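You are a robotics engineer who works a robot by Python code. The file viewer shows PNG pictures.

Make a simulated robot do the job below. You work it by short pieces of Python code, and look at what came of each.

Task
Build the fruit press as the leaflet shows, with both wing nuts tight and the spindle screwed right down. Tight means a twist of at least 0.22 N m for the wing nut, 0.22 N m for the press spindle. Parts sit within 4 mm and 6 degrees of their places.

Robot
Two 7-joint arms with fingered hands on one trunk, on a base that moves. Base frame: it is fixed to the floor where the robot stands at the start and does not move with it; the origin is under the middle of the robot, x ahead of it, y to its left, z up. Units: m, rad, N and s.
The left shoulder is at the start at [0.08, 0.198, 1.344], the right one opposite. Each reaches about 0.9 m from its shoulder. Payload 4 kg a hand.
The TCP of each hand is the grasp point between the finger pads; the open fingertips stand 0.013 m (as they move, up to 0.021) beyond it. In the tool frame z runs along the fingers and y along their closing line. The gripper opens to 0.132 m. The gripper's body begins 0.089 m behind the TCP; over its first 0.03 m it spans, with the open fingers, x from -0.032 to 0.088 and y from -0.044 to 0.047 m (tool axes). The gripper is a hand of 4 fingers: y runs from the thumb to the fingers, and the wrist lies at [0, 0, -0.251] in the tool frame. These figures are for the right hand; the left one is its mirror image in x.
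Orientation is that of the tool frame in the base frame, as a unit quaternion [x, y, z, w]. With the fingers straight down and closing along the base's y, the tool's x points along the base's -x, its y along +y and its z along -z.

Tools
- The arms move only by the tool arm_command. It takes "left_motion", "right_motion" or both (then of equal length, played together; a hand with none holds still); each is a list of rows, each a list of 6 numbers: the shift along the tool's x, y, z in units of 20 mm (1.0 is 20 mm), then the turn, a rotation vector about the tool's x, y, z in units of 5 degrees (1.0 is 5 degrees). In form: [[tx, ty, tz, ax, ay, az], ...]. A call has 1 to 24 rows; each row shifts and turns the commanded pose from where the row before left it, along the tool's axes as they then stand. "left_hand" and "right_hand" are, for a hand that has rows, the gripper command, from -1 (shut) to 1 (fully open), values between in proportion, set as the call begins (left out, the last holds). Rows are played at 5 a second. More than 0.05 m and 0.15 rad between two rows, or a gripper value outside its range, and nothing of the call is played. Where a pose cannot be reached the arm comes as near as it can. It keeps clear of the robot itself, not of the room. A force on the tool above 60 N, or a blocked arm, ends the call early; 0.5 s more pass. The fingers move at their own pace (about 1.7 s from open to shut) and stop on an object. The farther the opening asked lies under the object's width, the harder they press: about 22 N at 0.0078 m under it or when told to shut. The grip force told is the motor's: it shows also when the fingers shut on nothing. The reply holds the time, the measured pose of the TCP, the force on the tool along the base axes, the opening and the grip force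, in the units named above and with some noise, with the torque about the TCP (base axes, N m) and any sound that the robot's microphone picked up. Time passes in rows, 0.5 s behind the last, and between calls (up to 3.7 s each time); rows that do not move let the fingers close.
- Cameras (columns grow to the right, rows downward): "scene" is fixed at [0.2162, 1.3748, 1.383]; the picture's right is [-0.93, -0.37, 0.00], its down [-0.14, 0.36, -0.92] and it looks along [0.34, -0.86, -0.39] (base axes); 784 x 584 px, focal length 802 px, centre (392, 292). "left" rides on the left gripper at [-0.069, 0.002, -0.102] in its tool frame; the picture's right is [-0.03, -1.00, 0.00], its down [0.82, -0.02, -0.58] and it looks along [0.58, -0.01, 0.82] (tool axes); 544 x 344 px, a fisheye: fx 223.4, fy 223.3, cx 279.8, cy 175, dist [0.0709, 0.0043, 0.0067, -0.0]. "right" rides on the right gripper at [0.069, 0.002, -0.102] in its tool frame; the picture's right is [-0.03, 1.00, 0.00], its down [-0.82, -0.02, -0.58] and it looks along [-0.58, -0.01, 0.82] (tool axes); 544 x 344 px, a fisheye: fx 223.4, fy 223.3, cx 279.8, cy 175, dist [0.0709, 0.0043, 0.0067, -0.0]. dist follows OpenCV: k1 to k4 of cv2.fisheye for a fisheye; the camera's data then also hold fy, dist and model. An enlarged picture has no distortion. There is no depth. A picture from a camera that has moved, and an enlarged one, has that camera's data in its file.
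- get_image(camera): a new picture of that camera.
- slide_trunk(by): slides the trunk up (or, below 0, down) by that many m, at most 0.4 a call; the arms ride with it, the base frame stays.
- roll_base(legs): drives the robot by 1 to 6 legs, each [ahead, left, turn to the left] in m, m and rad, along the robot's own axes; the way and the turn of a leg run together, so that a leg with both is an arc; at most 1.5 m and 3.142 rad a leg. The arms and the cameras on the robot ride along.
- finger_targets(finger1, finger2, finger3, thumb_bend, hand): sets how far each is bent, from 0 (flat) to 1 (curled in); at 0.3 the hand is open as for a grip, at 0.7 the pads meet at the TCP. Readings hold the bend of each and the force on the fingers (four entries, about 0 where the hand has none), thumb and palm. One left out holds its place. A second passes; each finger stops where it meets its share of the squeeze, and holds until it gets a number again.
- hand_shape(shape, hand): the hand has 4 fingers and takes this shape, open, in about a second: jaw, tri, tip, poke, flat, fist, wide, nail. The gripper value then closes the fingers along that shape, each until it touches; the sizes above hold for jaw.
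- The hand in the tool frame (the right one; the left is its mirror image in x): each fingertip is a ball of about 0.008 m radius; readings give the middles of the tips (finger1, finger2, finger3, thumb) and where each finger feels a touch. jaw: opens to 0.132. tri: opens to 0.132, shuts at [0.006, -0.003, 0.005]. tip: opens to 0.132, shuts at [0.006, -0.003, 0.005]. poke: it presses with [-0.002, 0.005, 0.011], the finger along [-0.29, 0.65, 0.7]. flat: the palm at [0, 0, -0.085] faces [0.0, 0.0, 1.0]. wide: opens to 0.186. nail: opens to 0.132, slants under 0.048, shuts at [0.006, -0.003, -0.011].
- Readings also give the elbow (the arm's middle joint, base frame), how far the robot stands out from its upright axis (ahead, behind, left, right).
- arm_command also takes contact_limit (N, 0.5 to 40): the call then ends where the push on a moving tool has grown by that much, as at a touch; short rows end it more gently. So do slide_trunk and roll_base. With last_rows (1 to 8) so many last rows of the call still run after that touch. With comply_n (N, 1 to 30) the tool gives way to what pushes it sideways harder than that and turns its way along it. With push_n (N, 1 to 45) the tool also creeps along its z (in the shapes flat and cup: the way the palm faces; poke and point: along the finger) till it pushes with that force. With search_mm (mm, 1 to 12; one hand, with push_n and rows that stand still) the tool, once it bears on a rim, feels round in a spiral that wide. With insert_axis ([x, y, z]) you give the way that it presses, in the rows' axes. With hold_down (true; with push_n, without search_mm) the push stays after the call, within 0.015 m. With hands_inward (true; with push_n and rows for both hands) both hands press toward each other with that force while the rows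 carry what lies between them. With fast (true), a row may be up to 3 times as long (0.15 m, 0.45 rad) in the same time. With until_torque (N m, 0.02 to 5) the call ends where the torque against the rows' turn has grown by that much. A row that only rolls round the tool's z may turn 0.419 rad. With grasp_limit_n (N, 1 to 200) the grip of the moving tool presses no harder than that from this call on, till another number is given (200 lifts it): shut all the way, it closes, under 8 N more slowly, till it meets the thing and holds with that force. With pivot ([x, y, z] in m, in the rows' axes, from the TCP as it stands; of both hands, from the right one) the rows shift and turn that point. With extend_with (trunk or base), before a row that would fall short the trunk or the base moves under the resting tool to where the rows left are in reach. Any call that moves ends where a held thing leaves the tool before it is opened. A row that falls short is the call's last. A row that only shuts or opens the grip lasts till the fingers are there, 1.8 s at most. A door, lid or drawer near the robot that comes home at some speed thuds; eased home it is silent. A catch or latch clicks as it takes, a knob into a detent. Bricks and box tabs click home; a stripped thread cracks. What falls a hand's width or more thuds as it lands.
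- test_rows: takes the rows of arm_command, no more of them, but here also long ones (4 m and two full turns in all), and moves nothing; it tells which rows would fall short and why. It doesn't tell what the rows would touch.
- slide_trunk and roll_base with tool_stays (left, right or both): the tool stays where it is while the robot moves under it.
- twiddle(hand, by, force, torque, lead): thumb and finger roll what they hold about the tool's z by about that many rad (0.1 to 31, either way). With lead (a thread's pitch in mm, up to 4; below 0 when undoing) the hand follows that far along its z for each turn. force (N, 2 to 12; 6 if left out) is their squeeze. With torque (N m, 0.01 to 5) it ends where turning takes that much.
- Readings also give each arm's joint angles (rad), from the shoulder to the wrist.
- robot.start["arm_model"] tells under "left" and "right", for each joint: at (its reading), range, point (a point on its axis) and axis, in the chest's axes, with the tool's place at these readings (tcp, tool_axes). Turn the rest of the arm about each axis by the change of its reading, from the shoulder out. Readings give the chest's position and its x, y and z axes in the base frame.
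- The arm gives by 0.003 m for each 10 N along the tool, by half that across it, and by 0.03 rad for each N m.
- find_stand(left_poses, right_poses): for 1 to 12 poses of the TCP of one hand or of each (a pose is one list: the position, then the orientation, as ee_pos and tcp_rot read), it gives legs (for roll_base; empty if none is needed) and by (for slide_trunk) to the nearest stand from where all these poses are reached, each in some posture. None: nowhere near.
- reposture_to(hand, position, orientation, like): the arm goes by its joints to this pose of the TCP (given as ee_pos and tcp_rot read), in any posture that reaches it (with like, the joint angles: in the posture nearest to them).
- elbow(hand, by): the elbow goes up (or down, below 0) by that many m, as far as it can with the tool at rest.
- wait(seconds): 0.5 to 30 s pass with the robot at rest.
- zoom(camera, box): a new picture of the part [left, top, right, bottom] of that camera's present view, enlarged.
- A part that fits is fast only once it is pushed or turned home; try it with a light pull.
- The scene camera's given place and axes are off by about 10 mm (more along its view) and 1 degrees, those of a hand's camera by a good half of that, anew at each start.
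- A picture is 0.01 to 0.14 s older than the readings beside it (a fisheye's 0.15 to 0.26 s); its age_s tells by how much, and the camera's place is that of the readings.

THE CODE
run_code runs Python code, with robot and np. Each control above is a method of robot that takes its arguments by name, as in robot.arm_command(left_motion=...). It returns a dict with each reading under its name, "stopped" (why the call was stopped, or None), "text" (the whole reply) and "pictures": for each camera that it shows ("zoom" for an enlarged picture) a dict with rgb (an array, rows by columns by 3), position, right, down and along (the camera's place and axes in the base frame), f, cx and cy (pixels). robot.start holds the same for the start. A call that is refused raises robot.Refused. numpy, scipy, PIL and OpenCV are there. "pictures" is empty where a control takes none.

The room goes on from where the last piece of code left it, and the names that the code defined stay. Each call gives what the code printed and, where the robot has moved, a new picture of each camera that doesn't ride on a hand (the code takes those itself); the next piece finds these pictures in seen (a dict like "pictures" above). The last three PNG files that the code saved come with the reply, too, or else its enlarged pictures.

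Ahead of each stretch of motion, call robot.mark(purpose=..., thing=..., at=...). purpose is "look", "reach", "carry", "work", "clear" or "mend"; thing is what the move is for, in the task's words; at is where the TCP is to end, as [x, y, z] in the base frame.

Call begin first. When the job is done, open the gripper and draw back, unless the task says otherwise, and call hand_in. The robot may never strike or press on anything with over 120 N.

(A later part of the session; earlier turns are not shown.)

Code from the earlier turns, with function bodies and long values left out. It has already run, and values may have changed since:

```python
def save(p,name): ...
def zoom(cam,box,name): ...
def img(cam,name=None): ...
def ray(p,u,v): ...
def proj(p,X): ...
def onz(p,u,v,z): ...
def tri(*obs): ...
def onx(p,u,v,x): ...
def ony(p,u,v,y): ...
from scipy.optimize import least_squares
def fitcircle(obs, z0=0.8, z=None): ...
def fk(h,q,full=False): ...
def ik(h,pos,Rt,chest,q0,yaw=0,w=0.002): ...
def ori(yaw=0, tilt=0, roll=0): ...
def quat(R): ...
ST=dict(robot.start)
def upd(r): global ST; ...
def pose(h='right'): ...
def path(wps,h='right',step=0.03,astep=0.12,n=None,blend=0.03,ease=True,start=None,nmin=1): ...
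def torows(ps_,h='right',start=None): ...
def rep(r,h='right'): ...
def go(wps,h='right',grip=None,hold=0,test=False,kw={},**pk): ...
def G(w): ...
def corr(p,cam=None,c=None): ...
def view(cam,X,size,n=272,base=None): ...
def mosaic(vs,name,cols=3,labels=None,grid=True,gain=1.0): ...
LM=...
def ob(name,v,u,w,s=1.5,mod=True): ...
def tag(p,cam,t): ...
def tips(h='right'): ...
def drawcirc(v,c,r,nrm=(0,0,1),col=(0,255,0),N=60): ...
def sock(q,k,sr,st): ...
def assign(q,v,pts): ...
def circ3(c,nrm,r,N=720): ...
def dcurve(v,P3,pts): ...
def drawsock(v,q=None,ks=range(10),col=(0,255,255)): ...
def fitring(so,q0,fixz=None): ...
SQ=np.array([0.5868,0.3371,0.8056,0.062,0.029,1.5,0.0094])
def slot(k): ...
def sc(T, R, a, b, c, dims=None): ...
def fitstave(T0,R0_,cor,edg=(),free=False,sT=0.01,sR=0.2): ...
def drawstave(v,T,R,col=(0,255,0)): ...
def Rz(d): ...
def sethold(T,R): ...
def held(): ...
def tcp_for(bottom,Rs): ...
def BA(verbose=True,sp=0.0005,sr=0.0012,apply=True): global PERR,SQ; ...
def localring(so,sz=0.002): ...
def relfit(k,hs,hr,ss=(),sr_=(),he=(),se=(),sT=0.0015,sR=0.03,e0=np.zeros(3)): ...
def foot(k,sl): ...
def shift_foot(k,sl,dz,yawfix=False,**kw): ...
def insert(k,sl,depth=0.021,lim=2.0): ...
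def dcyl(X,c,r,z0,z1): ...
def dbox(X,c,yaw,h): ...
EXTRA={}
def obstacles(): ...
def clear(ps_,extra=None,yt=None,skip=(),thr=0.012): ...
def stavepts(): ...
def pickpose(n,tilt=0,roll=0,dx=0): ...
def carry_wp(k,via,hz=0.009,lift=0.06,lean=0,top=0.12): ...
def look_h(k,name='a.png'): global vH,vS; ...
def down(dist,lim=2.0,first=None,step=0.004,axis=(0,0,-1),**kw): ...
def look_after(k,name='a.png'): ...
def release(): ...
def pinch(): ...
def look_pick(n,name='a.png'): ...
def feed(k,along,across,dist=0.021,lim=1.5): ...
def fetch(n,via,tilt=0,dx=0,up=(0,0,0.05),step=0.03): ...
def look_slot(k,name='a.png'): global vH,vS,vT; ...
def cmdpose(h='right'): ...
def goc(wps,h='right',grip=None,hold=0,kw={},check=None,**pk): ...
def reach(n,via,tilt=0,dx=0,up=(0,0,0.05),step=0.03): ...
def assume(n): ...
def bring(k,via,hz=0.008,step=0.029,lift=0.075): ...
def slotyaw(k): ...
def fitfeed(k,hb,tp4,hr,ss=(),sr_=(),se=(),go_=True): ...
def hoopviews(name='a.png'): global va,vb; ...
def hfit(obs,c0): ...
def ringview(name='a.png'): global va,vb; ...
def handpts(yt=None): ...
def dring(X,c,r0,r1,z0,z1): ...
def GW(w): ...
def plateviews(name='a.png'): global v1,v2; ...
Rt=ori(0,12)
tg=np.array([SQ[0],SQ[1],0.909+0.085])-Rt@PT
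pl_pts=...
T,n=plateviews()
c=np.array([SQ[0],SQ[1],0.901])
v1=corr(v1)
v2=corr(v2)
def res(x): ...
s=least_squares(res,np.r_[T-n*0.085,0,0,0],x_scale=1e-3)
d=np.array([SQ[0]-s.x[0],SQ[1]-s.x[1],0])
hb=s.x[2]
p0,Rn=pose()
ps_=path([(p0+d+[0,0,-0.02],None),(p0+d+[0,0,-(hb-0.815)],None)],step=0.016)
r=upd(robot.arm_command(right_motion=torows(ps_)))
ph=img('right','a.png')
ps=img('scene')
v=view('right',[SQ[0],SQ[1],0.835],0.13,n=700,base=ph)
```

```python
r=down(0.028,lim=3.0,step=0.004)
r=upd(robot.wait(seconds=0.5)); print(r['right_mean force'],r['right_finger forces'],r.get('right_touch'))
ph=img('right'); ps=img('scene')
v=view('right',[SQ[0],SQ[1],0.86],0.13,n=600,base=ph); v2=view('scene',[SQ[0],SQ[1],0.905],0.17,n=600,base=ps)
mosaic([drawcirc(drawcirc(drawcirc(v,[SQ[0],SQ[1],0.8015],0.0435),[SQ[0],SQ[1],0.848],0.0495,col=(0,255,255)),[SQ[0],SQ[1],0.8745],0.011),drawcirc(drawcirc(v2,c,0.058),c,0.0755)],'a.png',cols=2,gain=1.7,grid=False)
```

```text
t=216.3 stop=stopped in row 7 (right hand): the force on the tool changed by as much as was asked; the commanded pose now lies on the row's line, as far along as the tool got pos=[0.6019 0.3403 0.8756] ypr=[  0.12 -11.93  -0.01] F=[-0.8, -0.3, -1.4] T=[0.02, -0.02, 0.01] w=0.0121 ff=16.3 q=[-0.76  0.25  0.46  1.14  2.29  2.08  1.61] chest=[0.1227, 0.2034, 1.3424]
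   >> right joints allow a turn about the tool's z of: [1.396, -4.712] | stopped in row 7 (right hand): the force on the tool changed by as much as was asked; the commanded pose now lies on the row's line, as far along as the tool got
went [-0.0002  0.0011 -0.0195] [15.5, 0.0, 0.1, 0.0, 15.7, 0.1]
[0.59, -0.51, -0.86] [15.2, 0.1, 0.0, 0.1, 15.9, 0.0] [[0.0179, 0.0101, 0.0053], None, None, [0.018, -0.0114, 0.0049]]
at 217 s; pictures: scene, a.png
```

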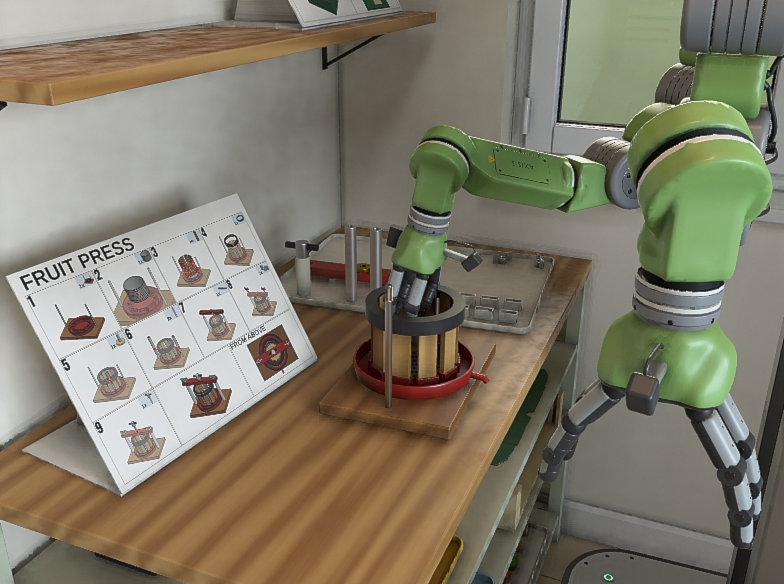

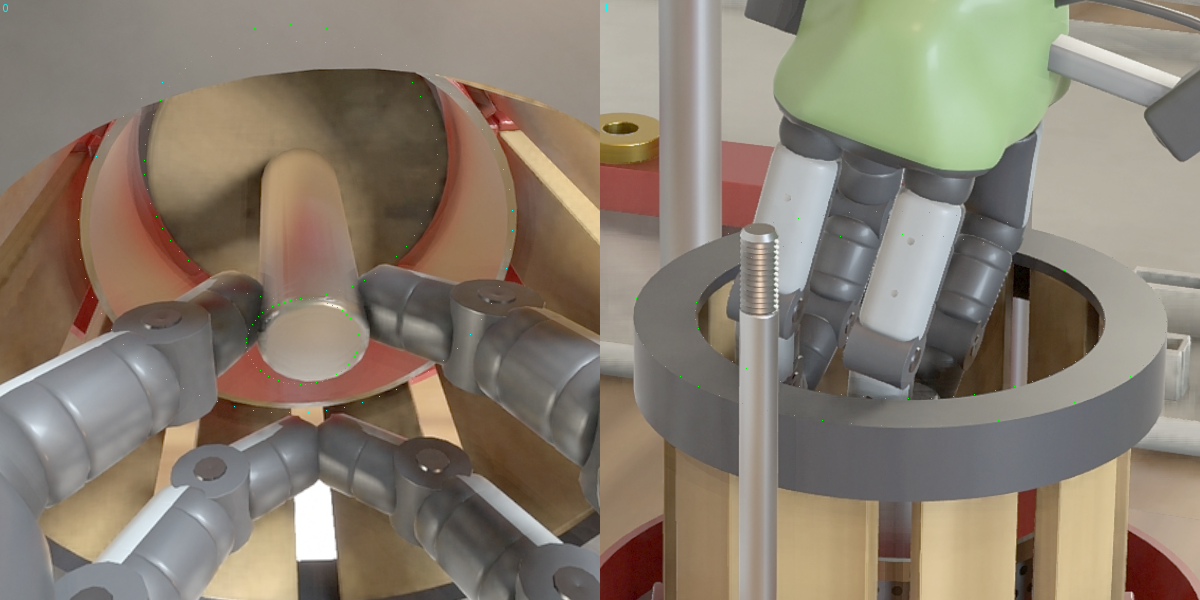

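```python
robot.mark(purpose='clear',thing='press plate',at=[0.602,0.34,0.95])
r=upd(robot.finger_targets(finger1=0.62,thumb_bend=0.61,hand='right')); print(r['right_fingertips'],r['right_finger forces'],r['right_bend'])
ps=corr(img('scene'),'scene')
wall=[onz(ps,0,451,0.76),onz(ps,70,403,0.76),onz(ps,330,233,0.76)]; print(wall)
xw=1.035; zt=onx(ps,0,49.5,xw)[2]; print('top',zt,onz(ps,49.3,83.3,zt),onz(ps,435.5,12,zt)); e_=onz(ps,49.3,83.3,zt); print('bottom',onx(ps,52.5,105,e_[0]))
q=np.array(ST['right_joint angles'])
for dz in (0,0.05,0.08):
  for tl in (0,12,22):
    out=[]
    for nme,p in (('pickF',[0.826,0.085,0.905]),('Nhi',[0.608,0.2224,1.125]),('Nlo',[0.608,0.2224,0.92]),('Fhi',[0.602,0.452,1.125]),('Flo',[0.602,0.452,0.92])):
        qq,e,er=ik('right',p,ori(0,tl),np.array([0.122,0.2,1.342+dz]),q); out.append(f"{nme}:{'ok' if e<5e-4 and er<3e-3 else 'NO'} {qq[1:6].round(1)}")
    print(dz,tl,*out)
```

```text
[[0.0179, 0.0219, 0.0053], [-0.0179, 0.0046, 0.0044], [-0.0182, -0.0046, 0.0037], [0.0182, -0.0226, 0.0044]] [0.1, 0.0, 0.0, 0.1, 0.0, 0.0] [0.62, 0.72, 0.72, 0.61]
[array([1.0417, 0.7257, 0.76  ]), array([1.0429, 0.5909, 0.76  ]), array([ 1.0235, -0.2678,  0.76  ])]
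top 1.2731558516554033 [0.7853 0.7963 1.2732] [ 0.762  -0.2434  1.2732]
bottom [0.7853 0.7965 1.2534]
0 0 pickF:NO [ 1.3 -0.2  0.3  2.6  1.7] Nhi:NO [0.2 1.7 0.2 1.8 2.9] Nlo:ok [0.1 0.8 1.  2.2 2.5] Fhi:ok [1.  0.6 0.4 2.1 2.6] Flo:ok [0.9 0.1 0.6 2.5 2. ]
0 12 pickF:ok [0.7 0.2 0.7 2.6 1.8] Nhi:ok [-0.1  1.7  0.7  1.8  2.8] Nlo:ok [-0.   0.7  1.3  2.2  2.3] Fhi:ok [0.8 0.8 0.6 1.9 2.6] Flo:ok [0.7 0.3 0.8 2.3 2. ]
0 22 pickF:ok [0.5 0.3 0.9 2.6 1.7] Nhi:ok [-0.2  1.6  0.9  1.8  2.6] Nlo:ok [-0.1  0.6  1.5  2.2  2.1] Fhi:ok [0.6 0.8 0.7 1.8 2.5] Flo:ok [0.5 0.3 0.9 2.2 1.9]
0.05 0 pickF:NO [ 1.2 -0.2  0.3  2.7  1.5] Nhi:ok [0.  1.6 0.3 2.  2.7] Nlo:ok [0.1 0.6 1.1 2.3 2.3] Fhi:ok [0.9 0.5 0.5 2.1 2.5] Flo:ok [ 1.  -0.   0.5  2.6  1.8]
0.05 12 pickF:ok [0.8 0.1 0.6 2.6 1.6] Nhi:ok [-0.2  1.5  0.8  1.9  2.6] Nlo:ok [-0.   0.6  1.4  2.3  2.1] Fhi:ok [0.7 0.6 0.7 2.  2.5] Flo:ok [0.7 0.2 0.7 2.4 1.8]
0.05 22 pickF:ok [0.5 0.2 0.9 2.6 1.5] Nhi:ok [-0.2  1.3  1.2  1.9  2.5] Nlo:ok [-0.1  0.5  1.5  2.3  1.9] Fhi:ok [0.6 0.7 0.9 1.9 2.4] Flo:ok [0.6 0.2 0.9 2.3 1.7]
0.08 0 pickF:NO [ 1.2 -0.2  0.3  2.7  1.4] Nhi:ok [0.  1.5 0.5 2.  2.7] Nlo:ok [0.2 0.5 1.1 2.4 2.2] Fhi:ok [0.9 0.4 0.6 2.2 2.5] Flo:NO [ 1.2 -0.2  0.3  2.7  1.5]
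0.08 12 pickF:ok [ 0.9 -0.   0.5  2.7  1.4] Nhi:ok [-0.2  1.4  0.9  2.   2.6] Nlo:ok [0.  0.5 1.3 2.4 2. ] Fhi:ok [0.7 0.5 0.8 2.1 2.4] Flo:ok [0.8 0.1 0.7 2.5 1.7]
0.08 22 pickF:ok [0.6 0.2 0.8 2.7 1.4] Nhi:ok [-0.2  1.2  1.3  1.9  2.5] Nlo:ok [-0.1  0.5  1.5  2.3  1.8] Fhi:ok [0.6 0.6 0.9 2.  2.3] Flo:ok [0.6 0.2 0.8 2.3 1.6]
at 218 s; pictures: scene
```

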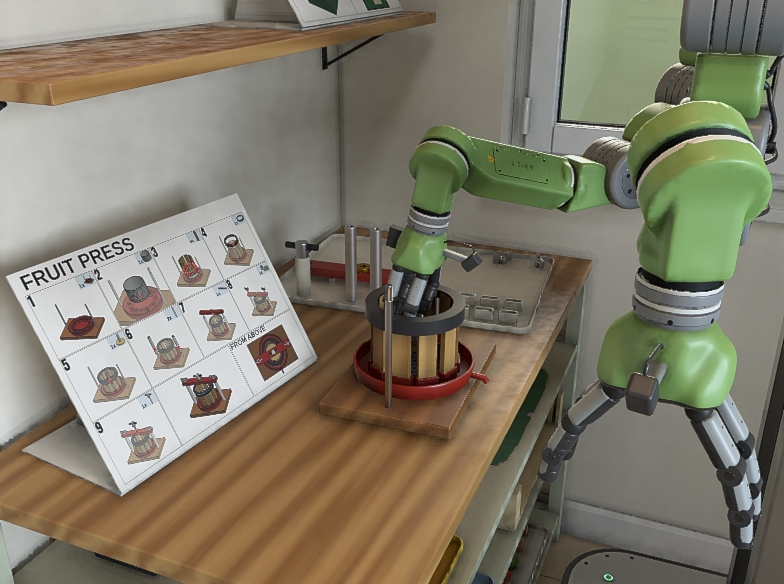

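```python
_hp=handpts
def handpts(yt=None): return np.r_[_hp(yt),[[0,0,-0.17,0.04],[0,0,-0.22,0.045],[0,0,-0.26,0.055]]]
EXTRA['shelf']=lambda X:dbox(X,np.array([0.905,0.25,1.2625]),0,np.array([0.15,0.58,0.0175]))
EXTRA['stem']=lambda X:dcyl(X,SQ,0.011,0.79,0.876)
PF=np.array([-0.018,0,0.004]); Rt=ori(2,22)
SN=LM['sleeveN'].copy(); tg=SN+[0,0,-0.014]-Rt@PF
robot.mark(purpose='reach',thing='sleeve',at=tg.round(3).tolist())
pc,Rc=cmdpose()
r=goc([(pc+[0,0,0.075],None),([0.66,0.26,0.995],ori(1,17)),([0.715,0.12,0.975],Rt),(tg+[-0.008,0,0.055],Rt)],step=0.028,hold=1,check=dict(min=0.5))
ph=img('right','b.png'); ps=img('scene')
v1=view('right',SN,0.05,n=400,base=ph); v2=view('scene',SN,0.05,n=400,base=ps); v3=view('scene',[SQ[0],SQ[1],0.89],0.16,n=400,base=ps)
mosaic([drawcirc(drawcirc(v,SN,0.011),SN,0.0055) for v in (v1,v2)]+[drawcirc(drawcirc(v3,c,0.058),[SQ[0],SQ[1],0.876],0.01)],'a.png',cols=3,gain=1.2)
```

```text
16 rows; close to: {'stem': (1.0, 'row', 1, 'hand'), 'basket': (0.1, 'row', 1, 'hand'), 'staves': (1.7, 'row', 1, 'hand')}
Traceback (most recent call last):
  File "code113", line 10, in <module>
    r=goc([(pc+[0,0,0.075],None),([0.66,0.26,0.995],ori(1,17)),([0.715,0.12,0.975],Rt),(tg+[-0.008,0,0.055],Rt)],step=0.028,hold=1,check=dict(min=0.5))
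  File "code77", line 15, in goc
    thr=check.pop('min',2); c=clear(ps_,**check); assert not c or min(v[0] for v in c.values())>thr,c
                                                         ^^^^^^^^^^^^^^^^^^^^^^^^^^^^^^^^^^^^^^^^^^
AssertionError: {'stem': (1.0, 'row', 1, 'hand'), 'basket': (0.1, 'row', 1, 'hand'), 'staves': (1.7, 'row', 1, 'hand')}
at 218 s; pictures: scene
```

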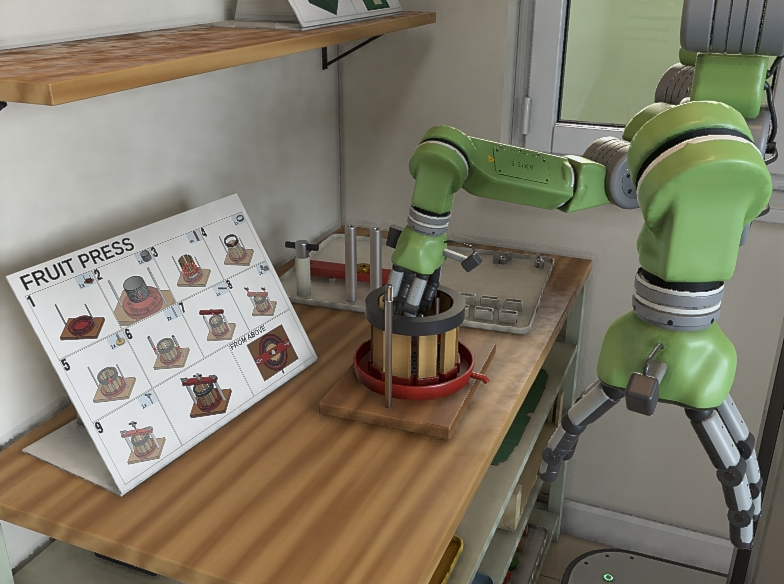

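```python
r=goc([(pc+[0,0,0.075],None),([0.66,0.26,0.995],ori(1,17)),([0.715,0.12,0.975],Rt),(tg+[-0.008,0,0.055],Rt)],step=0.028,hold=1,check=dict(min=-0.5))
ph=img('right','b.png'); ps=img('scene')
v1=view('right',SN,0.05,n=400,base=ph); v2=view('scene',SN,0.05,n=400,base=ps); v3=view('scene',[SQ[0],SQ[1],0.89],0.16,n=400,base=ps)
mosaic([drawcirc(drawcirc(v,SN,0.011),SN,0.0055) for v in (v1,v2)]+[drawcirc(drawcirc(v3,c,0.058),[SQ[0],SQ[1],0.876],0.01)],'a.png',cols=3,gain=1.2)
```

```text
16 rows; close to: {'stem': (1.0, 'row', 1, 'hand'), 'basket': (0.1, 'row', 1, 'hand'), 'staves': (1.7, 'row', 1, 'hand')}
t=221.5 stop=None pos=[0.7313 0.08   0.952 ] ypr=[  2.06 -21.9    0.18] F=[0.4, 0.4, 0.6] T=[0.02, 0.0, 0.02] w=0.0294 ff=0.0 q=[-0.16  0.09  0.63  1.34  2.4   2.07  0.99] chest=[0.1225, 0.2015, 1.343]
   >> right joints allow a turn about the tool's z of: [2.094, -4.189]
   target [0.7316 0.0809 0.9509]
at 222 s; pictures: scene, b.png, a.png
```

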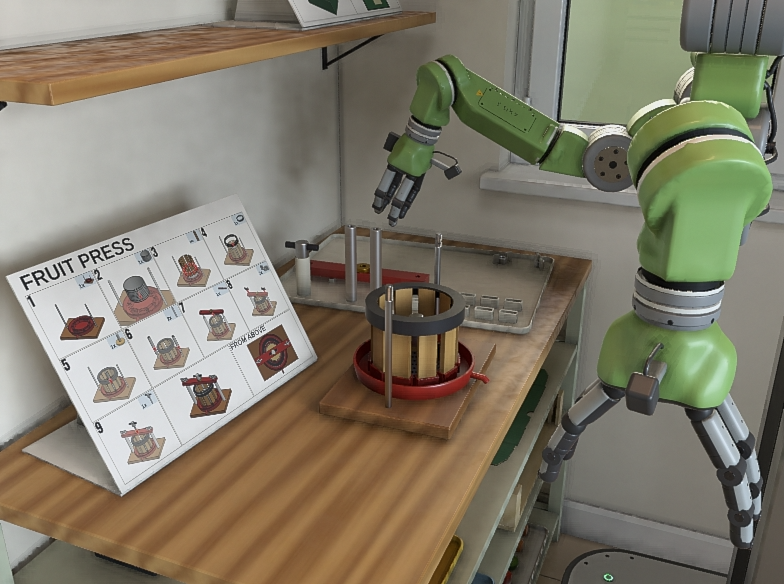

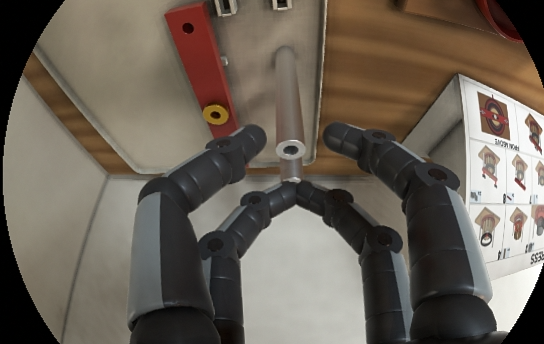

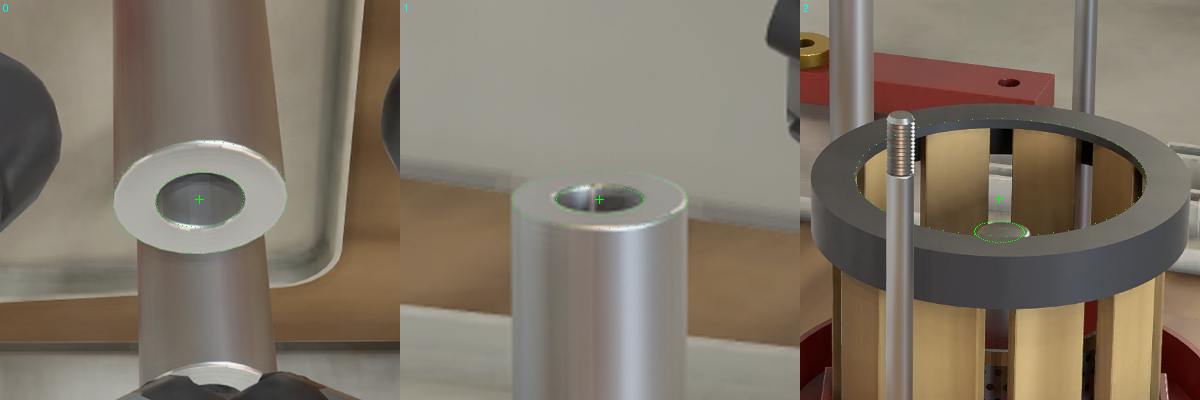

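```python
r=goc([(tg+[-0.002,0,0.03],Rt),(tg,Rt)],step=0.008,blend=0.01,grip=GW(0.038),hold=1); print(r['right_fingertips'],tips()[1:3].mean(0))
def pinchview(T,name='a.png',r=0.011):
    global v1,v2
    ph=img('right'); ps=img('scene'); tp=tips(); m=tp[1:3].mean(0)
    v1=view('right',m,0.08,n=544,base=ph); v2=view('scene',m,0.08,n=544,base=ps)
    mosaic([drawcirc(drawcirc(drawcirc(v,T,r),tp[1],0.008,v['along']),tp[2],0.008,v['along']) for v in (v1,v2)],name,cols=2,gain=1.3)
pinchview(SN)
```

```text
t=223.9 stop=None pos=[0.7395 0.0816 0.8956] ypr=[  1.82 -21.9    0.23] F=[0.3, 0.3, 0.4] T=[0.02, 0.02, 0.0] w=0.0363 ff=0.1 q=[-0.16  0.13  0.5   1.29  2.51  1.85  1.11] chest=[0.1223, 0.2017, 1.343]
   >> right joints allow a turn about the tool's z of: [1.92, -4.189]
   target [0.7396 0.0809 0.8959]
[[0.0183, 0.0273, 0.0048], [-0.0179, 0.0266, 0.0062], [-0.0179, -0.0269, 0.0061], [0.0183, -0.0269, 0.0049]] [0.7584 0.0821 0.8966]
at 224 s; pictures: scene, a.png
```

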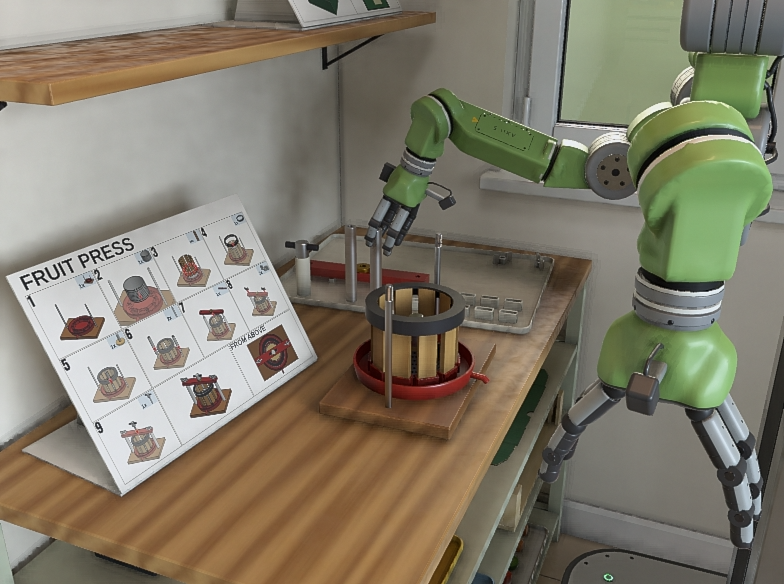

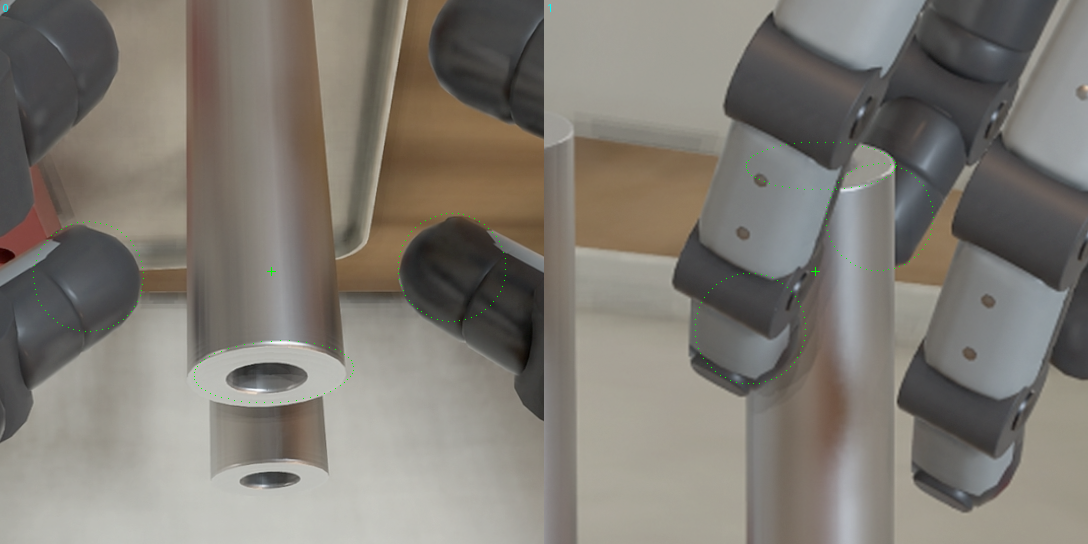

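```python
def closeon(d=(0,0,0),lim=16,hold=6):
    p0,Rn=pose()
    r=upd(robot.arm_command(right_motion=torows([(p0+d,Rn)])+[[0]*6]*hold,right_hand=-1,grasp_limit_n=lim)); rep(r); print(r['right_fingertips'],r['right_finger forces'],r.get('right_touch')); return r
r=closeon(np.array([-0.0008,-0.0007,0]),hold=7)
assert min(r['right_finger forces'][1:3])>3
pg,Rg=pose(); m=tips()[1:3].mean(0)
ST_=Rg.T@(np.array([m[0],m[1],SN[2]])-pg); SA=Rg.T@np.array([0,0,1.])
EXTRA['sleeveN']=None
def sl_pts(): return np.array([np.r_[ST_-SA*t,0.011] for t in np.linspace(0.02,0.139,10)])
Rt=ori(2,22); ROD=LM['rodF']; tg=ROD+[0,0,0.009+0.15]-Rt@ST_
robot.mark(purpose='carry',thing='sleeve',at=(tg-[0,0,0.2]).round(3).tolist())
pc,Rc=cmdpose()
r=goc([(pc+[-0.003,0,0.04],None),([0.69,0.25,1.09],Rt),(tg+[0.02,-0.02,0.03],Rt),(tg,Rt)],step=0.028,hold=2,check=dict(extra=sl_pts(),min=5,skip=['table'])); print(r['right_finger forces'])
def sleeveviews(ROD,name='a.png'):
    global v1,v2,v3,v4
    pg,Rg=pose(); T=pg+Rg@ST_; n=Rg@SA; B=T-n*0.15; ph=img('right'); ps=img('scene')
    v1=view('right',ROD+[0,0,-0.01],0.06,n=544,base=ph); v2=view('scene',ROD+[0,0,0.003],0.05,n=544,base=ps); v3=view('scene',T-n*0.03,0.10,n=544,base=ps)
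    def dr(v):
        for c_,r_,col in ((B,0.011,(0,255,0)),(T,0.011,(0,255,0)),(T-n*0.06,0.011,(0,255,0)),(ROD,0.004,(0,255,255)),(ROD-[0,0,0.021],0.0049,(0,255,255)),(ROD-[0,0,0.06],0.0049,(0,255,255))): v=drawcirc(v,c_,r_,col=col)
        return v
    mosaic([dr(v) for v in (v1,v2,v3)],name,cols=3,gain=1.2,grid=False); print('T',T,'B',B,'rod',ROD); return T,n
T,n=sleeveviews(ROD); img('right','b.png');
```

```text
t=226.0 stop=None pos=[0.7382 0.0801 0.895 ] ypr=[  1.85 -22.01   0.11] F=[0.6, 0.4, -1.5] T=[0.01, -0.04, 0.0] w=0.0053 ff=16.6 q=[-0.16  0.12  0.5   1.29  2.5   1.86  1.1 ] chest=[0.1227, 0.2016, 1.343]
   >> right joints allow a turn about the tool's z of: [1.92, -4.189]
[[0.0186, 0.0055, 0.0037], [-0.0177, 0.0158, 0.0053], [-0.0184, -0.0151, 0.0049], [0.0179, -0.0051, 0.0035]] [0.0, 13.5, 13.0, 0.0, 0.0, 0.0] [None, [-0.0192, 0.011, 0.0045], [-0.0205, -0.0094, 0.0047], None]
21 rows; close to: {'rodF': (8.5, 'row', 21, 'held')}
t=230.9 stop=None pos=[0.564  0.4507 1.1115] ypr=[  1.85 -22.01   0.11] F=[0.2, -0.5, -1.5] T=[0.01, 0.01, 0.01] w=0.0055 ff=16.5 q=[-1.02  0.52  0.77  0.96  1.67  2.66  1.26] chest=[0.1224, 0.2018, 1.3422]
   >> right joints allow a turn about the tool's z of: [1.92, -4.712]
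   target [0.5652 0.4513 1.1125]
[0.0, 13.1, 12.8, 0.0, 0.1, 0.0]
T [0.5826 0.4517 1.1295] B [0.5826 0.4517 0.9795] rod [0.5838 0.4523 0.9715]
at 231 s; pictures: scene, a.png, b.png
```

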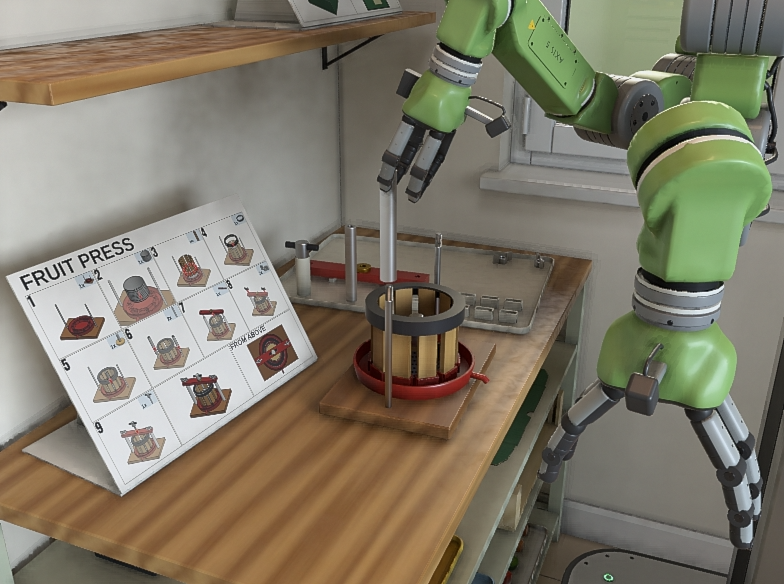

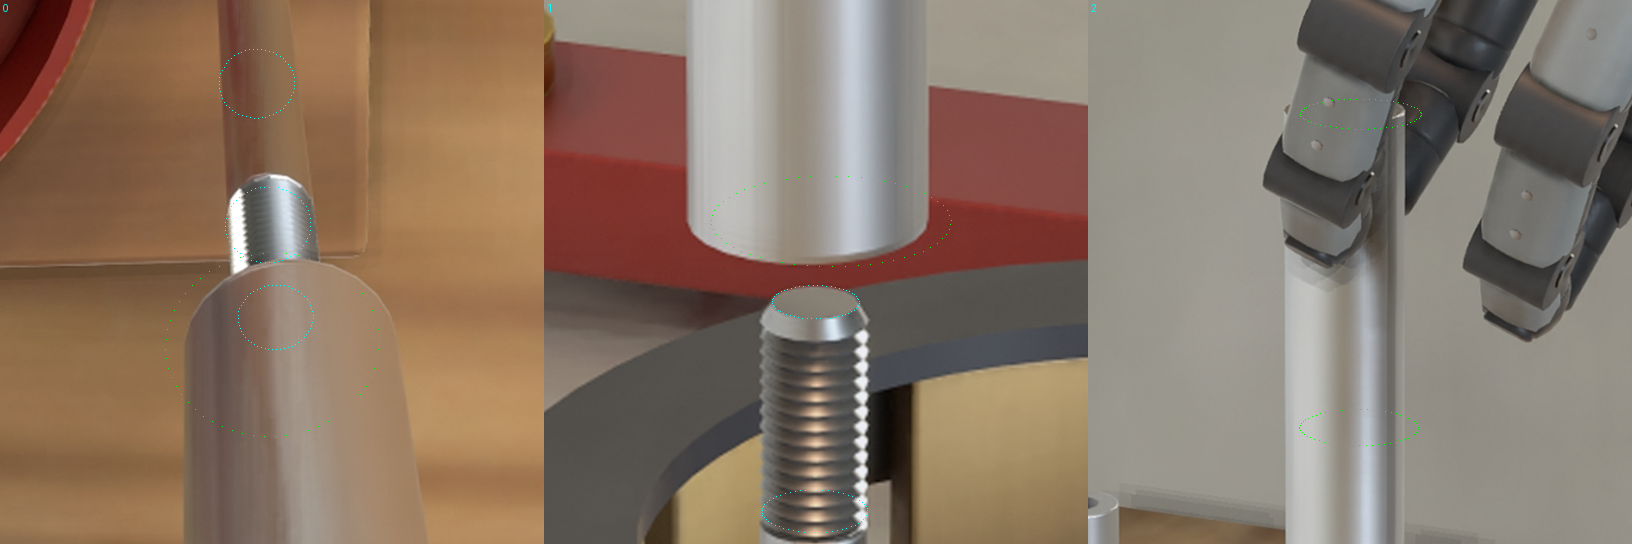

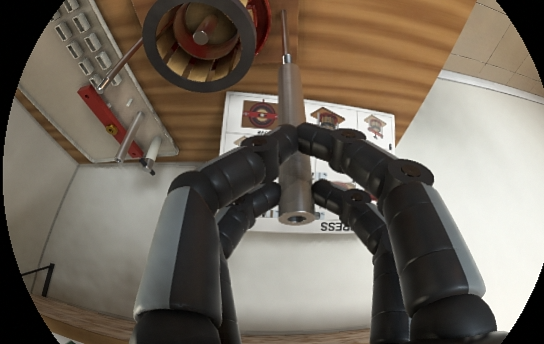

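```python
def sil(v,A,B,r,pts):
    """distance error (m) of silhouette points of a cylinder with axis A-B"""
    v=corr(v); n=v['rgb'].shape[0]; ax=(B-A)/np.linalg.norm(B-A); out=[]
    for u,w in pts:
        o,d=ray(v,u%n,w%n); m=np.cross(d,ax); m/=np.linalg.norm(m); out.append(abs((A-o)@m)-r)
    return np.array(out)
def arc(v,c,nrm,r,pts):
    v=corr(v); n=v['rgb'].shape[0]
    return np.array(dcurve(v,circ3(c,nrm,r),[(u%n,w%n) for u,w in pts]))*np.linalg.norm(c-v['position'])/v['f']
def pt(v,X,uv):
    v=corr(v); n=v['rgb'].shape[0]; return (proj(v,X)[0]-[uv[0]%n,uv[1]%n])*np.linalg.norm(X-v['position'])/v['f']
v4=view('right',T,0.05,n=544); mosaic([drawcirc(v4,T,0.011)],'a.png',cols=1,gain=1.3,grid=False)
```

```text
at 231 s; pictures: a.png
```

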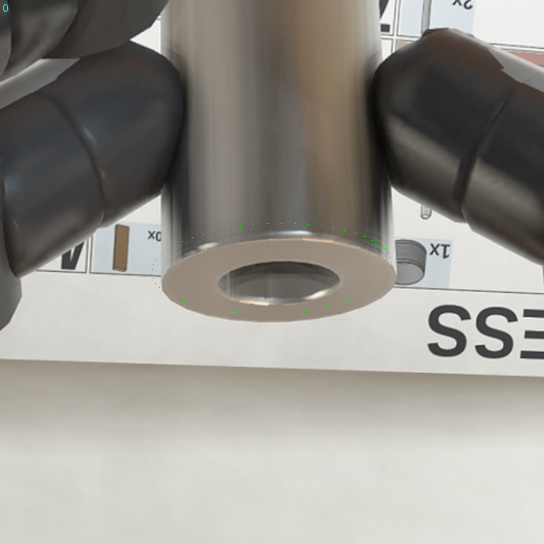

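```python
def sleevefit(ROD,T0,hsil,harc,hrod,ssil,sarc,stip,ssil3,htop):
    def res(x):
        B=x[:3]; n=np.array([x[3],x[4],1.]); n/=np.linalg.norm(n); T=B+0.15*n; e=x[5:8]; so=x[8:11]; Z=np.array([0,0,1.])
        return np.r_[sil(v1,B-e,T-e,0.011,hsil)/2e-4,arc(v1,B-e+n*0.0003,n,0.0109,harc)/2e-4,sil(v1,ROD-e,ROD-e-Z,0.0049,hrod)/2e-4,pt(v4,T-e,htop)/3e-4,
          sil(v2,B+so,T+so,0.011,ssil)/2e-4,arc(v2,B+so+n*0.0003,n,0.0109,sarc)/2e-4,pt(v2,ROD+so,stip)/2e-4,sil(v3,B+so,T+so,0.011,ssil3)/4e-4,e/0.0025,so/0.001,x[3:5]/0.03]
    s=least_squares(res,np.r_[T0-[0,0,0.15],np.zeros(8)],x_scale=[1e-3]*3+[0.01]*2+[1e-3]*6); x=s.x
    print('foot-rod mm',((x[:3]-ROD)*1000).round(2),'lean deg',np.degrees(x[3:5]).round(2),'e',x[5:8],'res',s.fun[:-8].round(1)); return x
x=sleevefit(ROD,T,[(185,400),(184,540),(404,380),(427,540)],[(289,260)],[(218,5),(225,160),(290,5),(309,160)],[(687,10),(687,210),(928,10),(928,205)],[(808,263)],(815,302),[(1285,300),(1286,540),(1405,300),(1404,540)],(279,282))
```

```text
foot-rod mm [0.42 0.9  8.23] lean deg [ 0.47 -0.47] e [ 0.0013 -0.0004 -0.0002] res [-0.4 -0.2 -0.  -0.7 -0.1  0.3  0.6  0.4  0.5 -0.1 -0.1 -0.2  0.2 -0.1  0.2 -0.   0.  -0.   0.1 -0.   0.1  0. ]
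at 231 s; pictures: none, as the robot has not moved
```

```python
def slide_on(ROD,x,lim=3.0):
    p0,Rn=pose(); d=np.r_[ROD[:2]-x[:2],0]; h=x[2]-ROD[2]; L=np.r_[-x[3:5]*0.135,0]
    zs=[0.005,0.002,-0.002,-0.007]+list(np.linspace(-0.018,-0.185,15))+[-0.190,-0.195]
    ps_=[(p0+d+L*np.clip((-z-0.005)/0.06,0,1)+[0,0,z-h],Rn) for z in zs]
    r=upd(robot.arm_command(right_motion=torows(ps_),contact_limit=lim)); rep(r); dep=(p0-pose()[0])[2]-h; print('depth mm',dep*1000,r['right_finger forces']); return dep
dep=slide_on(ROD,x)
ps=img('scene'); mosaic([view('scene',[ROD[0],ROD[1],0.88],0.26,n=700,base=ps)],'a.png',cols=1,gain=1.2,grid=False)
```

```text
t=232.4 stop=stopped in row 5 (right hand): the force on the tool changed by as much as was asked; the commanded pose now lies on the row's line, as far along as the tool got pos=[0.5653 0.4492 1.1029] ypr=[  1.97 -22.04   0.08] F=[0.1, 0.1, 0.7] T=[-0.01, -0.02, -0.02] w=0.006 ff=16.0 q=[-1.02  0.51  0.74  0.99  1.7   2.64  1.28] chest=[0.1226, 0.2018, 1.3422]
   >> right joints allow a turn about the tool's z of: [1.92, -4.712] | stopped in row 5 (right hand): the force on the tool changed by as much as was asked; the commanded pose now lies on the row's line, as far along as the tool got
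depth mm 0.3679992576680613 [0.1, 13.9, 14.2, 0.0, 0.0, 0.0]
at 232 s; pictures: scene, a.png
```

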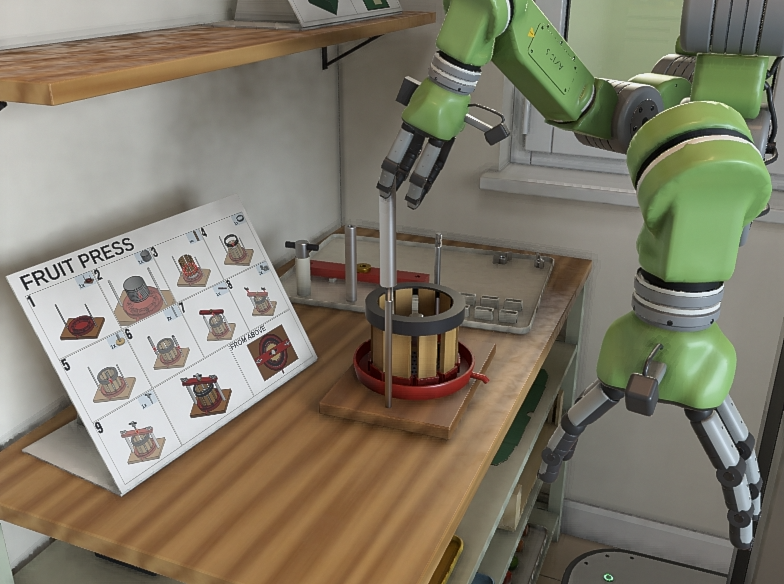

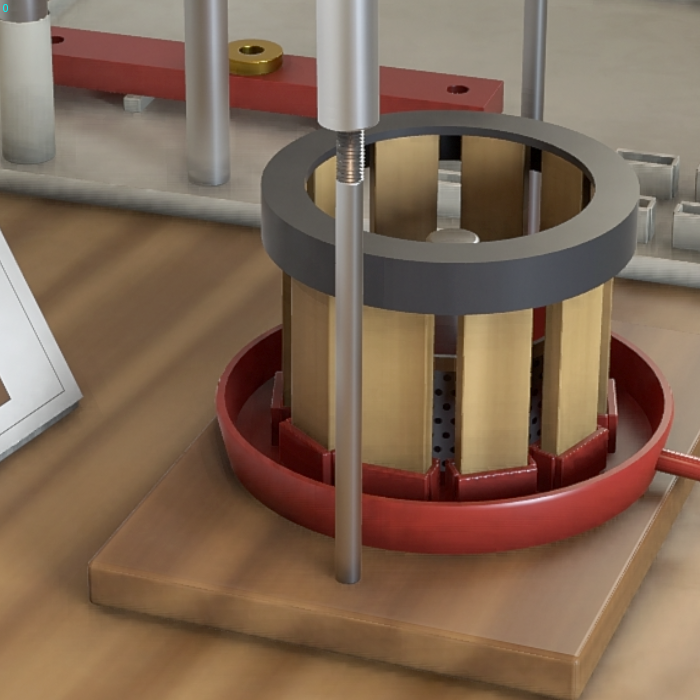

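```python
pg,Rg=pose()
T,n=sleeveviews(ROD)
```

```text
T [0.5839 0.4502 1.1209] B [0.584  0.4501 0.9709] rod [0.5838 0.4523 0.9715]
at 232 s; pictures: a.png
```

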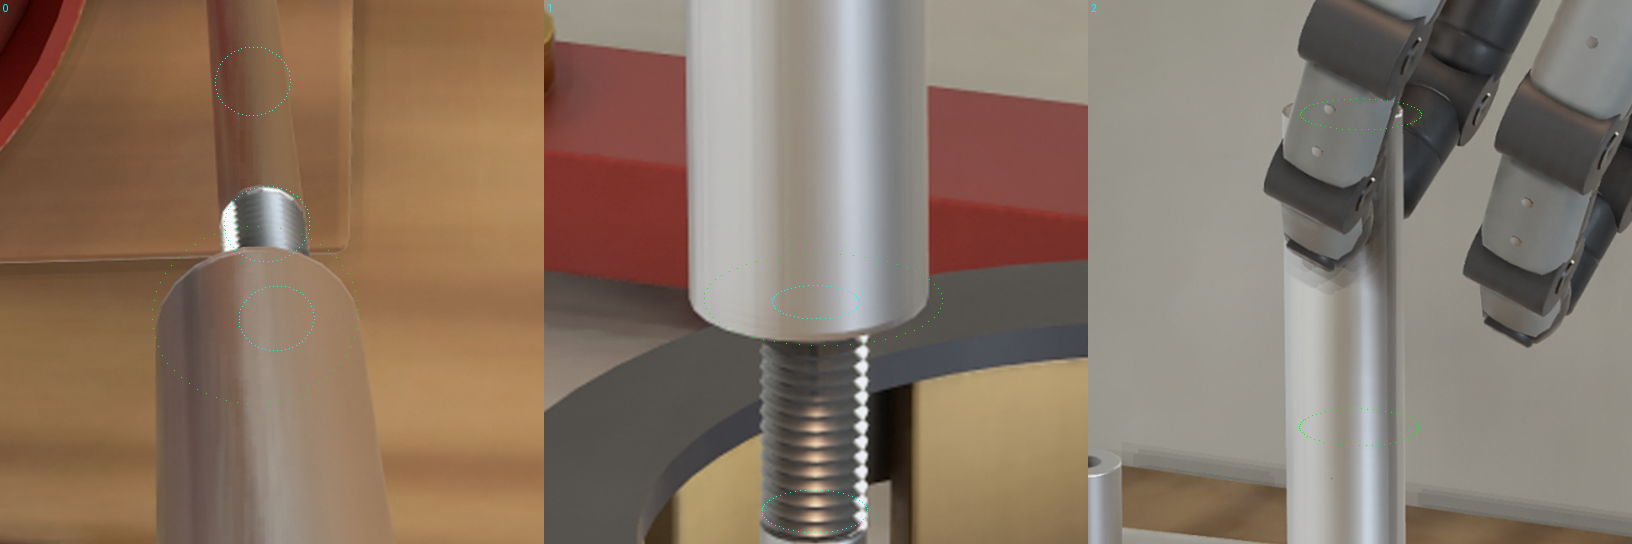

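```python
def sleevefit(ROD,T0,hsil,harc,hrod,ssil,sarc,stip,ssil3,htop=None):
    def res(x):
        B=x[:3]; n=np.array([x[3],x[4],1.]); n/=np.linalg.norm(n); T=B+0.15*n; e=x[5:8]; so=x[8:11]; Z=np.array([0,0,1.])
        return np.r_[sil(v1,B-e,T-e,0.011,hsil)/2e-4,arc(v1,B-e+n*0.0003,n,0.0109,harc)/2e-4,sil(v1,ROD-e,ROD-e-Z,0.0049,hrod)/2e-4,pt(v4,T-e,htop)/3e-4 if htop else [],
          sil(v2,B+so,T+so,0.011,ssil)/2e-4,arc(v2,B+so+n*0.0003,n,0.0109,sarc)/2e-4,pt(v2,ROD+so,stip)/2e-4,sil(v3,B+so,T+so,0.011,ssil3)/4e-4,e/0.0025,so/0.001,x[3:5]/0.015]
    s=least_squares(res,np.r_[T0-[0,0,0.15],np.zeros(8)],x_scale=[1e-3]*3+[0.01]*2+[1e-3]*6); x=s.x
    print('foot-rod mm',((x[:3]-ROD)*1000).round(2),'lean deg',np.degrees(x[3:5]).round(2),'e',x[5:8],'res',s.fun[:-8].round(1)); return x
x2=sleevefit(ROD,T,[(156,400),(156,540),(369,380),(394,540)],[(256,247)],[(207,5),(218,160),(278,5),(300,160)],[(687,10),(689,280),(927,10),(929,280)],[(809,342)],(815,302),[(1284,300),(1286,540),(1404,300),(1404,540)])
print(cmdpose()[0]-pose()[0])
```

```text
foot-rod mm [ 1.28 -1.73 -0.66] lean deg [ 0.87 -0.05] e [-0.001   0.0002 -0.0001] res [-0.4 -0.1 -0.2 -0.3  0.   0.9  0.   0.1  0.8 -0.6  0.3  0.1  0.2 -0.   0.1 -0.   0.1  0.6  0.2 -0.6]
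[ 0.     -0.      0.0004]
at 232 s; pictures: scene
```

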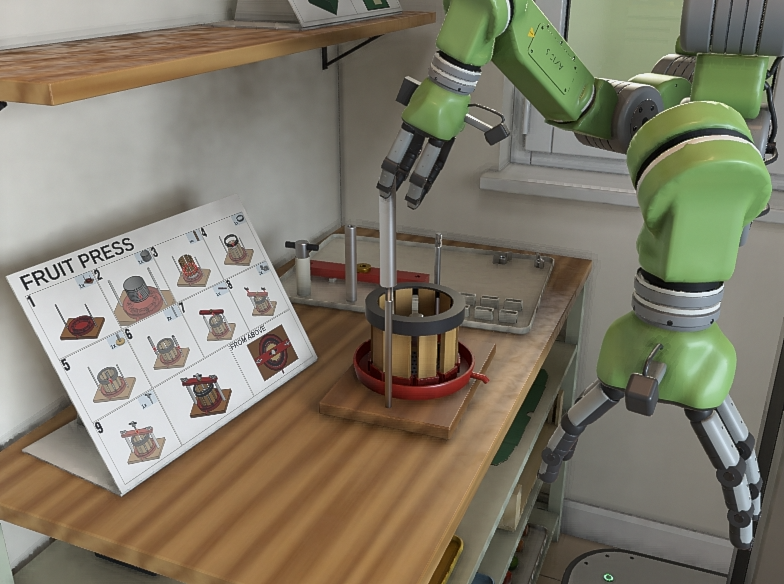

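```python
robot.mark(purpose='mend',thing='sleeve',at=(pose()[0]+[-0.0013,0.0017,0.002]).round(3).tolist())
p0,Rn=pose()
r=upd(robot.arm_command(right_motion=torows([(p0+[-0.0004,0.0005,0.0018],Rn),(p0+[-0.0013,0.0017,0.0018],Rn)]))); rep(r)
T,n=sleeveviews(ROD)
```

```text
t=233.2 stop=None pos=[0.5629 0.4517 1.1052] ypr=[  1.87 -21.79  -0.01] F=[-0.2, 0.1, -0.6] T=[-0.05, 0.03, 0.0] w=0.006 ff=16.1 q=[-1.02  0.52  0.74  0.98  1.69  2.64  1.28] chest=[0.1224, 0.2018, 1.3422]
   >> right joints allow a turn about the tool's z of: [1.92, -4.712]
T [0.5816 0.4527 1.1231] B [0.581  0.4524 0.9731] rod [0.5838 0.4523 0.9715]
at 233 s; pictures: scene, a.png
```

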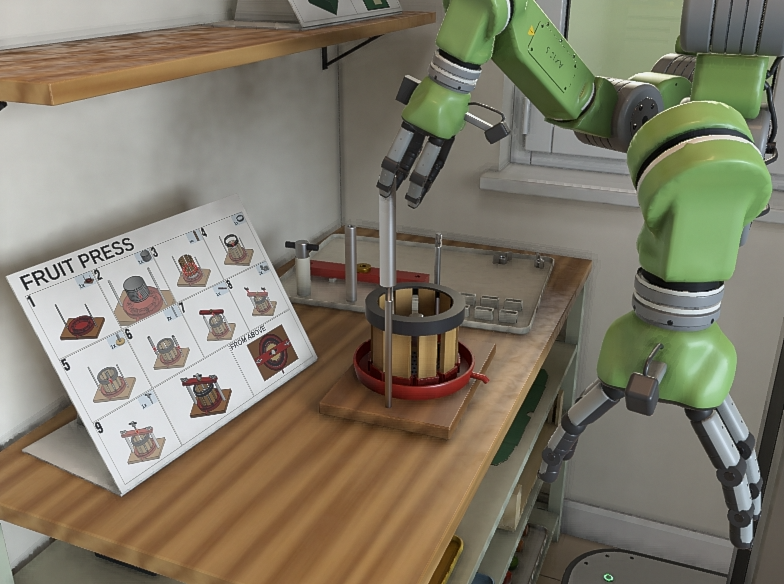

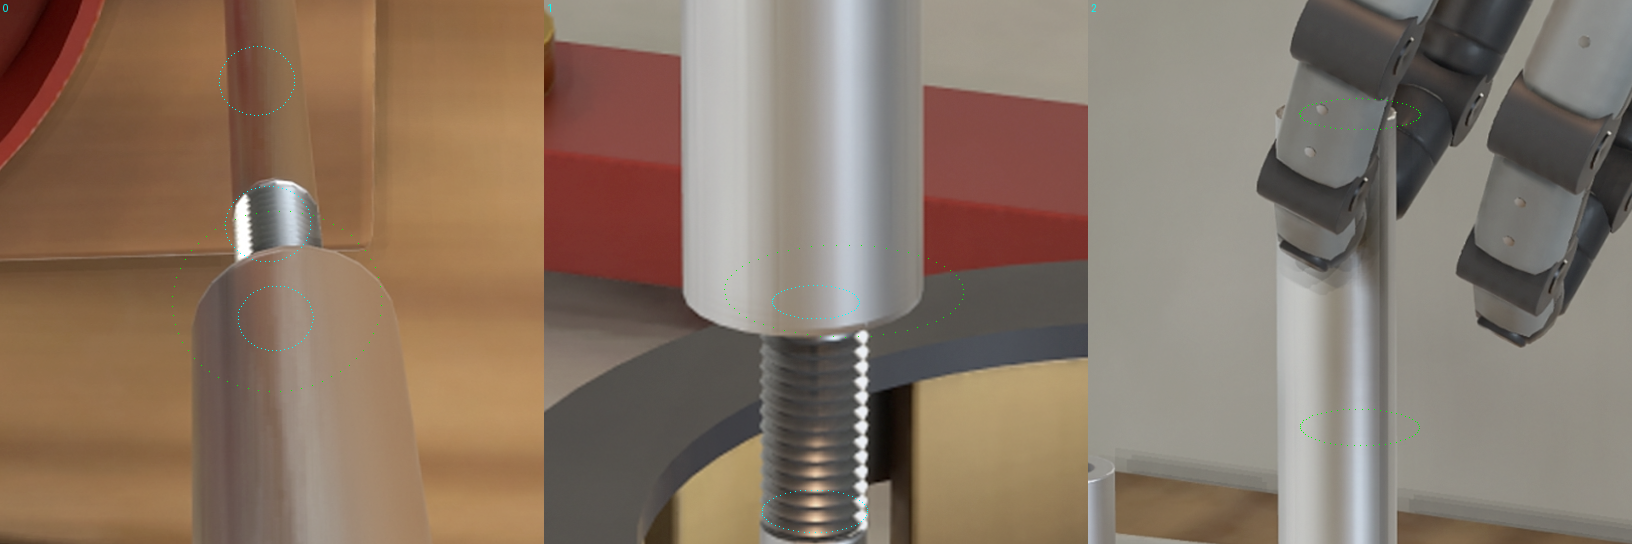

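```python
x3=sleevefit(ROD,T,[(192,400),(193,540),(406,380),(431,540)],[(294,245)],[(224,5),(231,160),(295,5),(314,160)],[(681,10),(683,280),(922,10),(923,280)],[(803,335)],(815,302),[(1277,300),(1279,540),(1397,300),(1397,540)])
print(ST['right_joint angles'],cmdpose()[0]-pose()[0])
```

```text
foot-rod mm [0.95 0.74 1.03] lean deg [ 0.54 -0.22] e [-0.0006 -0.0013  0.0007] res [-0.4 -0.4 -0.2 -0.6 -0.   0.2  0.9  0.6  0.4 -0.   0.  -0.2  0.3  0.   0.1 -0.   0.2 -0.   0.1  0.1]
[-1.023, 0.518, 0.74, 0.976, 1.693, 2.644, 1.283] [ 0.0009 -0.0005  0.0001]
at 233 s; pictures: scene
```

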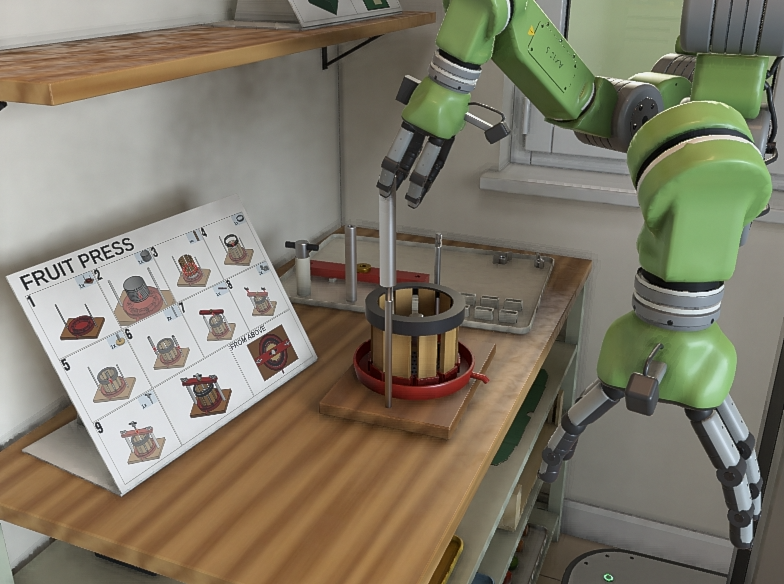

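```python
robot.mark(purpose='carry',thing='sleeve',at=[0.564,0.451,0.912])
def slide_on(ROD,x,lim=3.0,frac=1.0):
    p0,Rn=pose(); d=np.r_[ROD[:2]-x[:2],0]*frac; h=x[2]-ROD[2]; L=np.r_[-x[3:5]*0.135,0]
    zs=[z for z in (0.005,0.002) if z<h]+[min(h,0.0005),-0.002,-0.005,-0.010]+list(np.linspace(-0.02,-0.185,15))+[-0.190,-0.195]
    ps_=[(p0+d+L*np.clip((-z-0.008)/0.06,0,1)+[0,0,z-h],Rn) for z in zs]
    r=upd(robot.arm_command(right_motion=torows(ps_),contact_limit=lim)); rep(r); dep=(p0-pose()[0])[2]-h; print('depth mm',dep*1000,r['right_finger forces']); return dep
dep=slide_on(ROD,x3,frac=0.55)
if dep<0.01: T,n=sleeveviews(ROD)
else:
    ps=img('scene'); mosaic([view('scene',[ROD[0],ROD[1],0.88],0.26,n=700,base=ps)],'a.png',cols=1,gain=1.2,grid=False)
```

```text
t=235.8 stop=stopped in row 7 (right hand): the force on the tool changed by as much as was asked; the commanded pose now lies on the row's line, as far along as the tool got pos=[0.5585 0.4521 1.072 ] ypr=[  1.87 -21.79  -0.01] F=[-8.3, -1.7, -2.2] T=[0.0, 0.07, -0.08] w=0.0044 ff=15.7 q=[-1.03  0.49  0.65  1.05  1.77  2.56  1.37] chest=[0.1195, 0.2027, 1.3422]
   >> right joints allow a turn about the tool's z of: [1.745, -4.712] | stopped in row 7 (right hand): the force on the tool changed by as much as was asked; the commanded pose now lies on the row's line, as far along as the tool got
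depth mm 32.17360409625136 [0.0, 10.3, 13.0, 0.1, 0.1, 0.0]
at 236 s; pictures: scene, a.png
```

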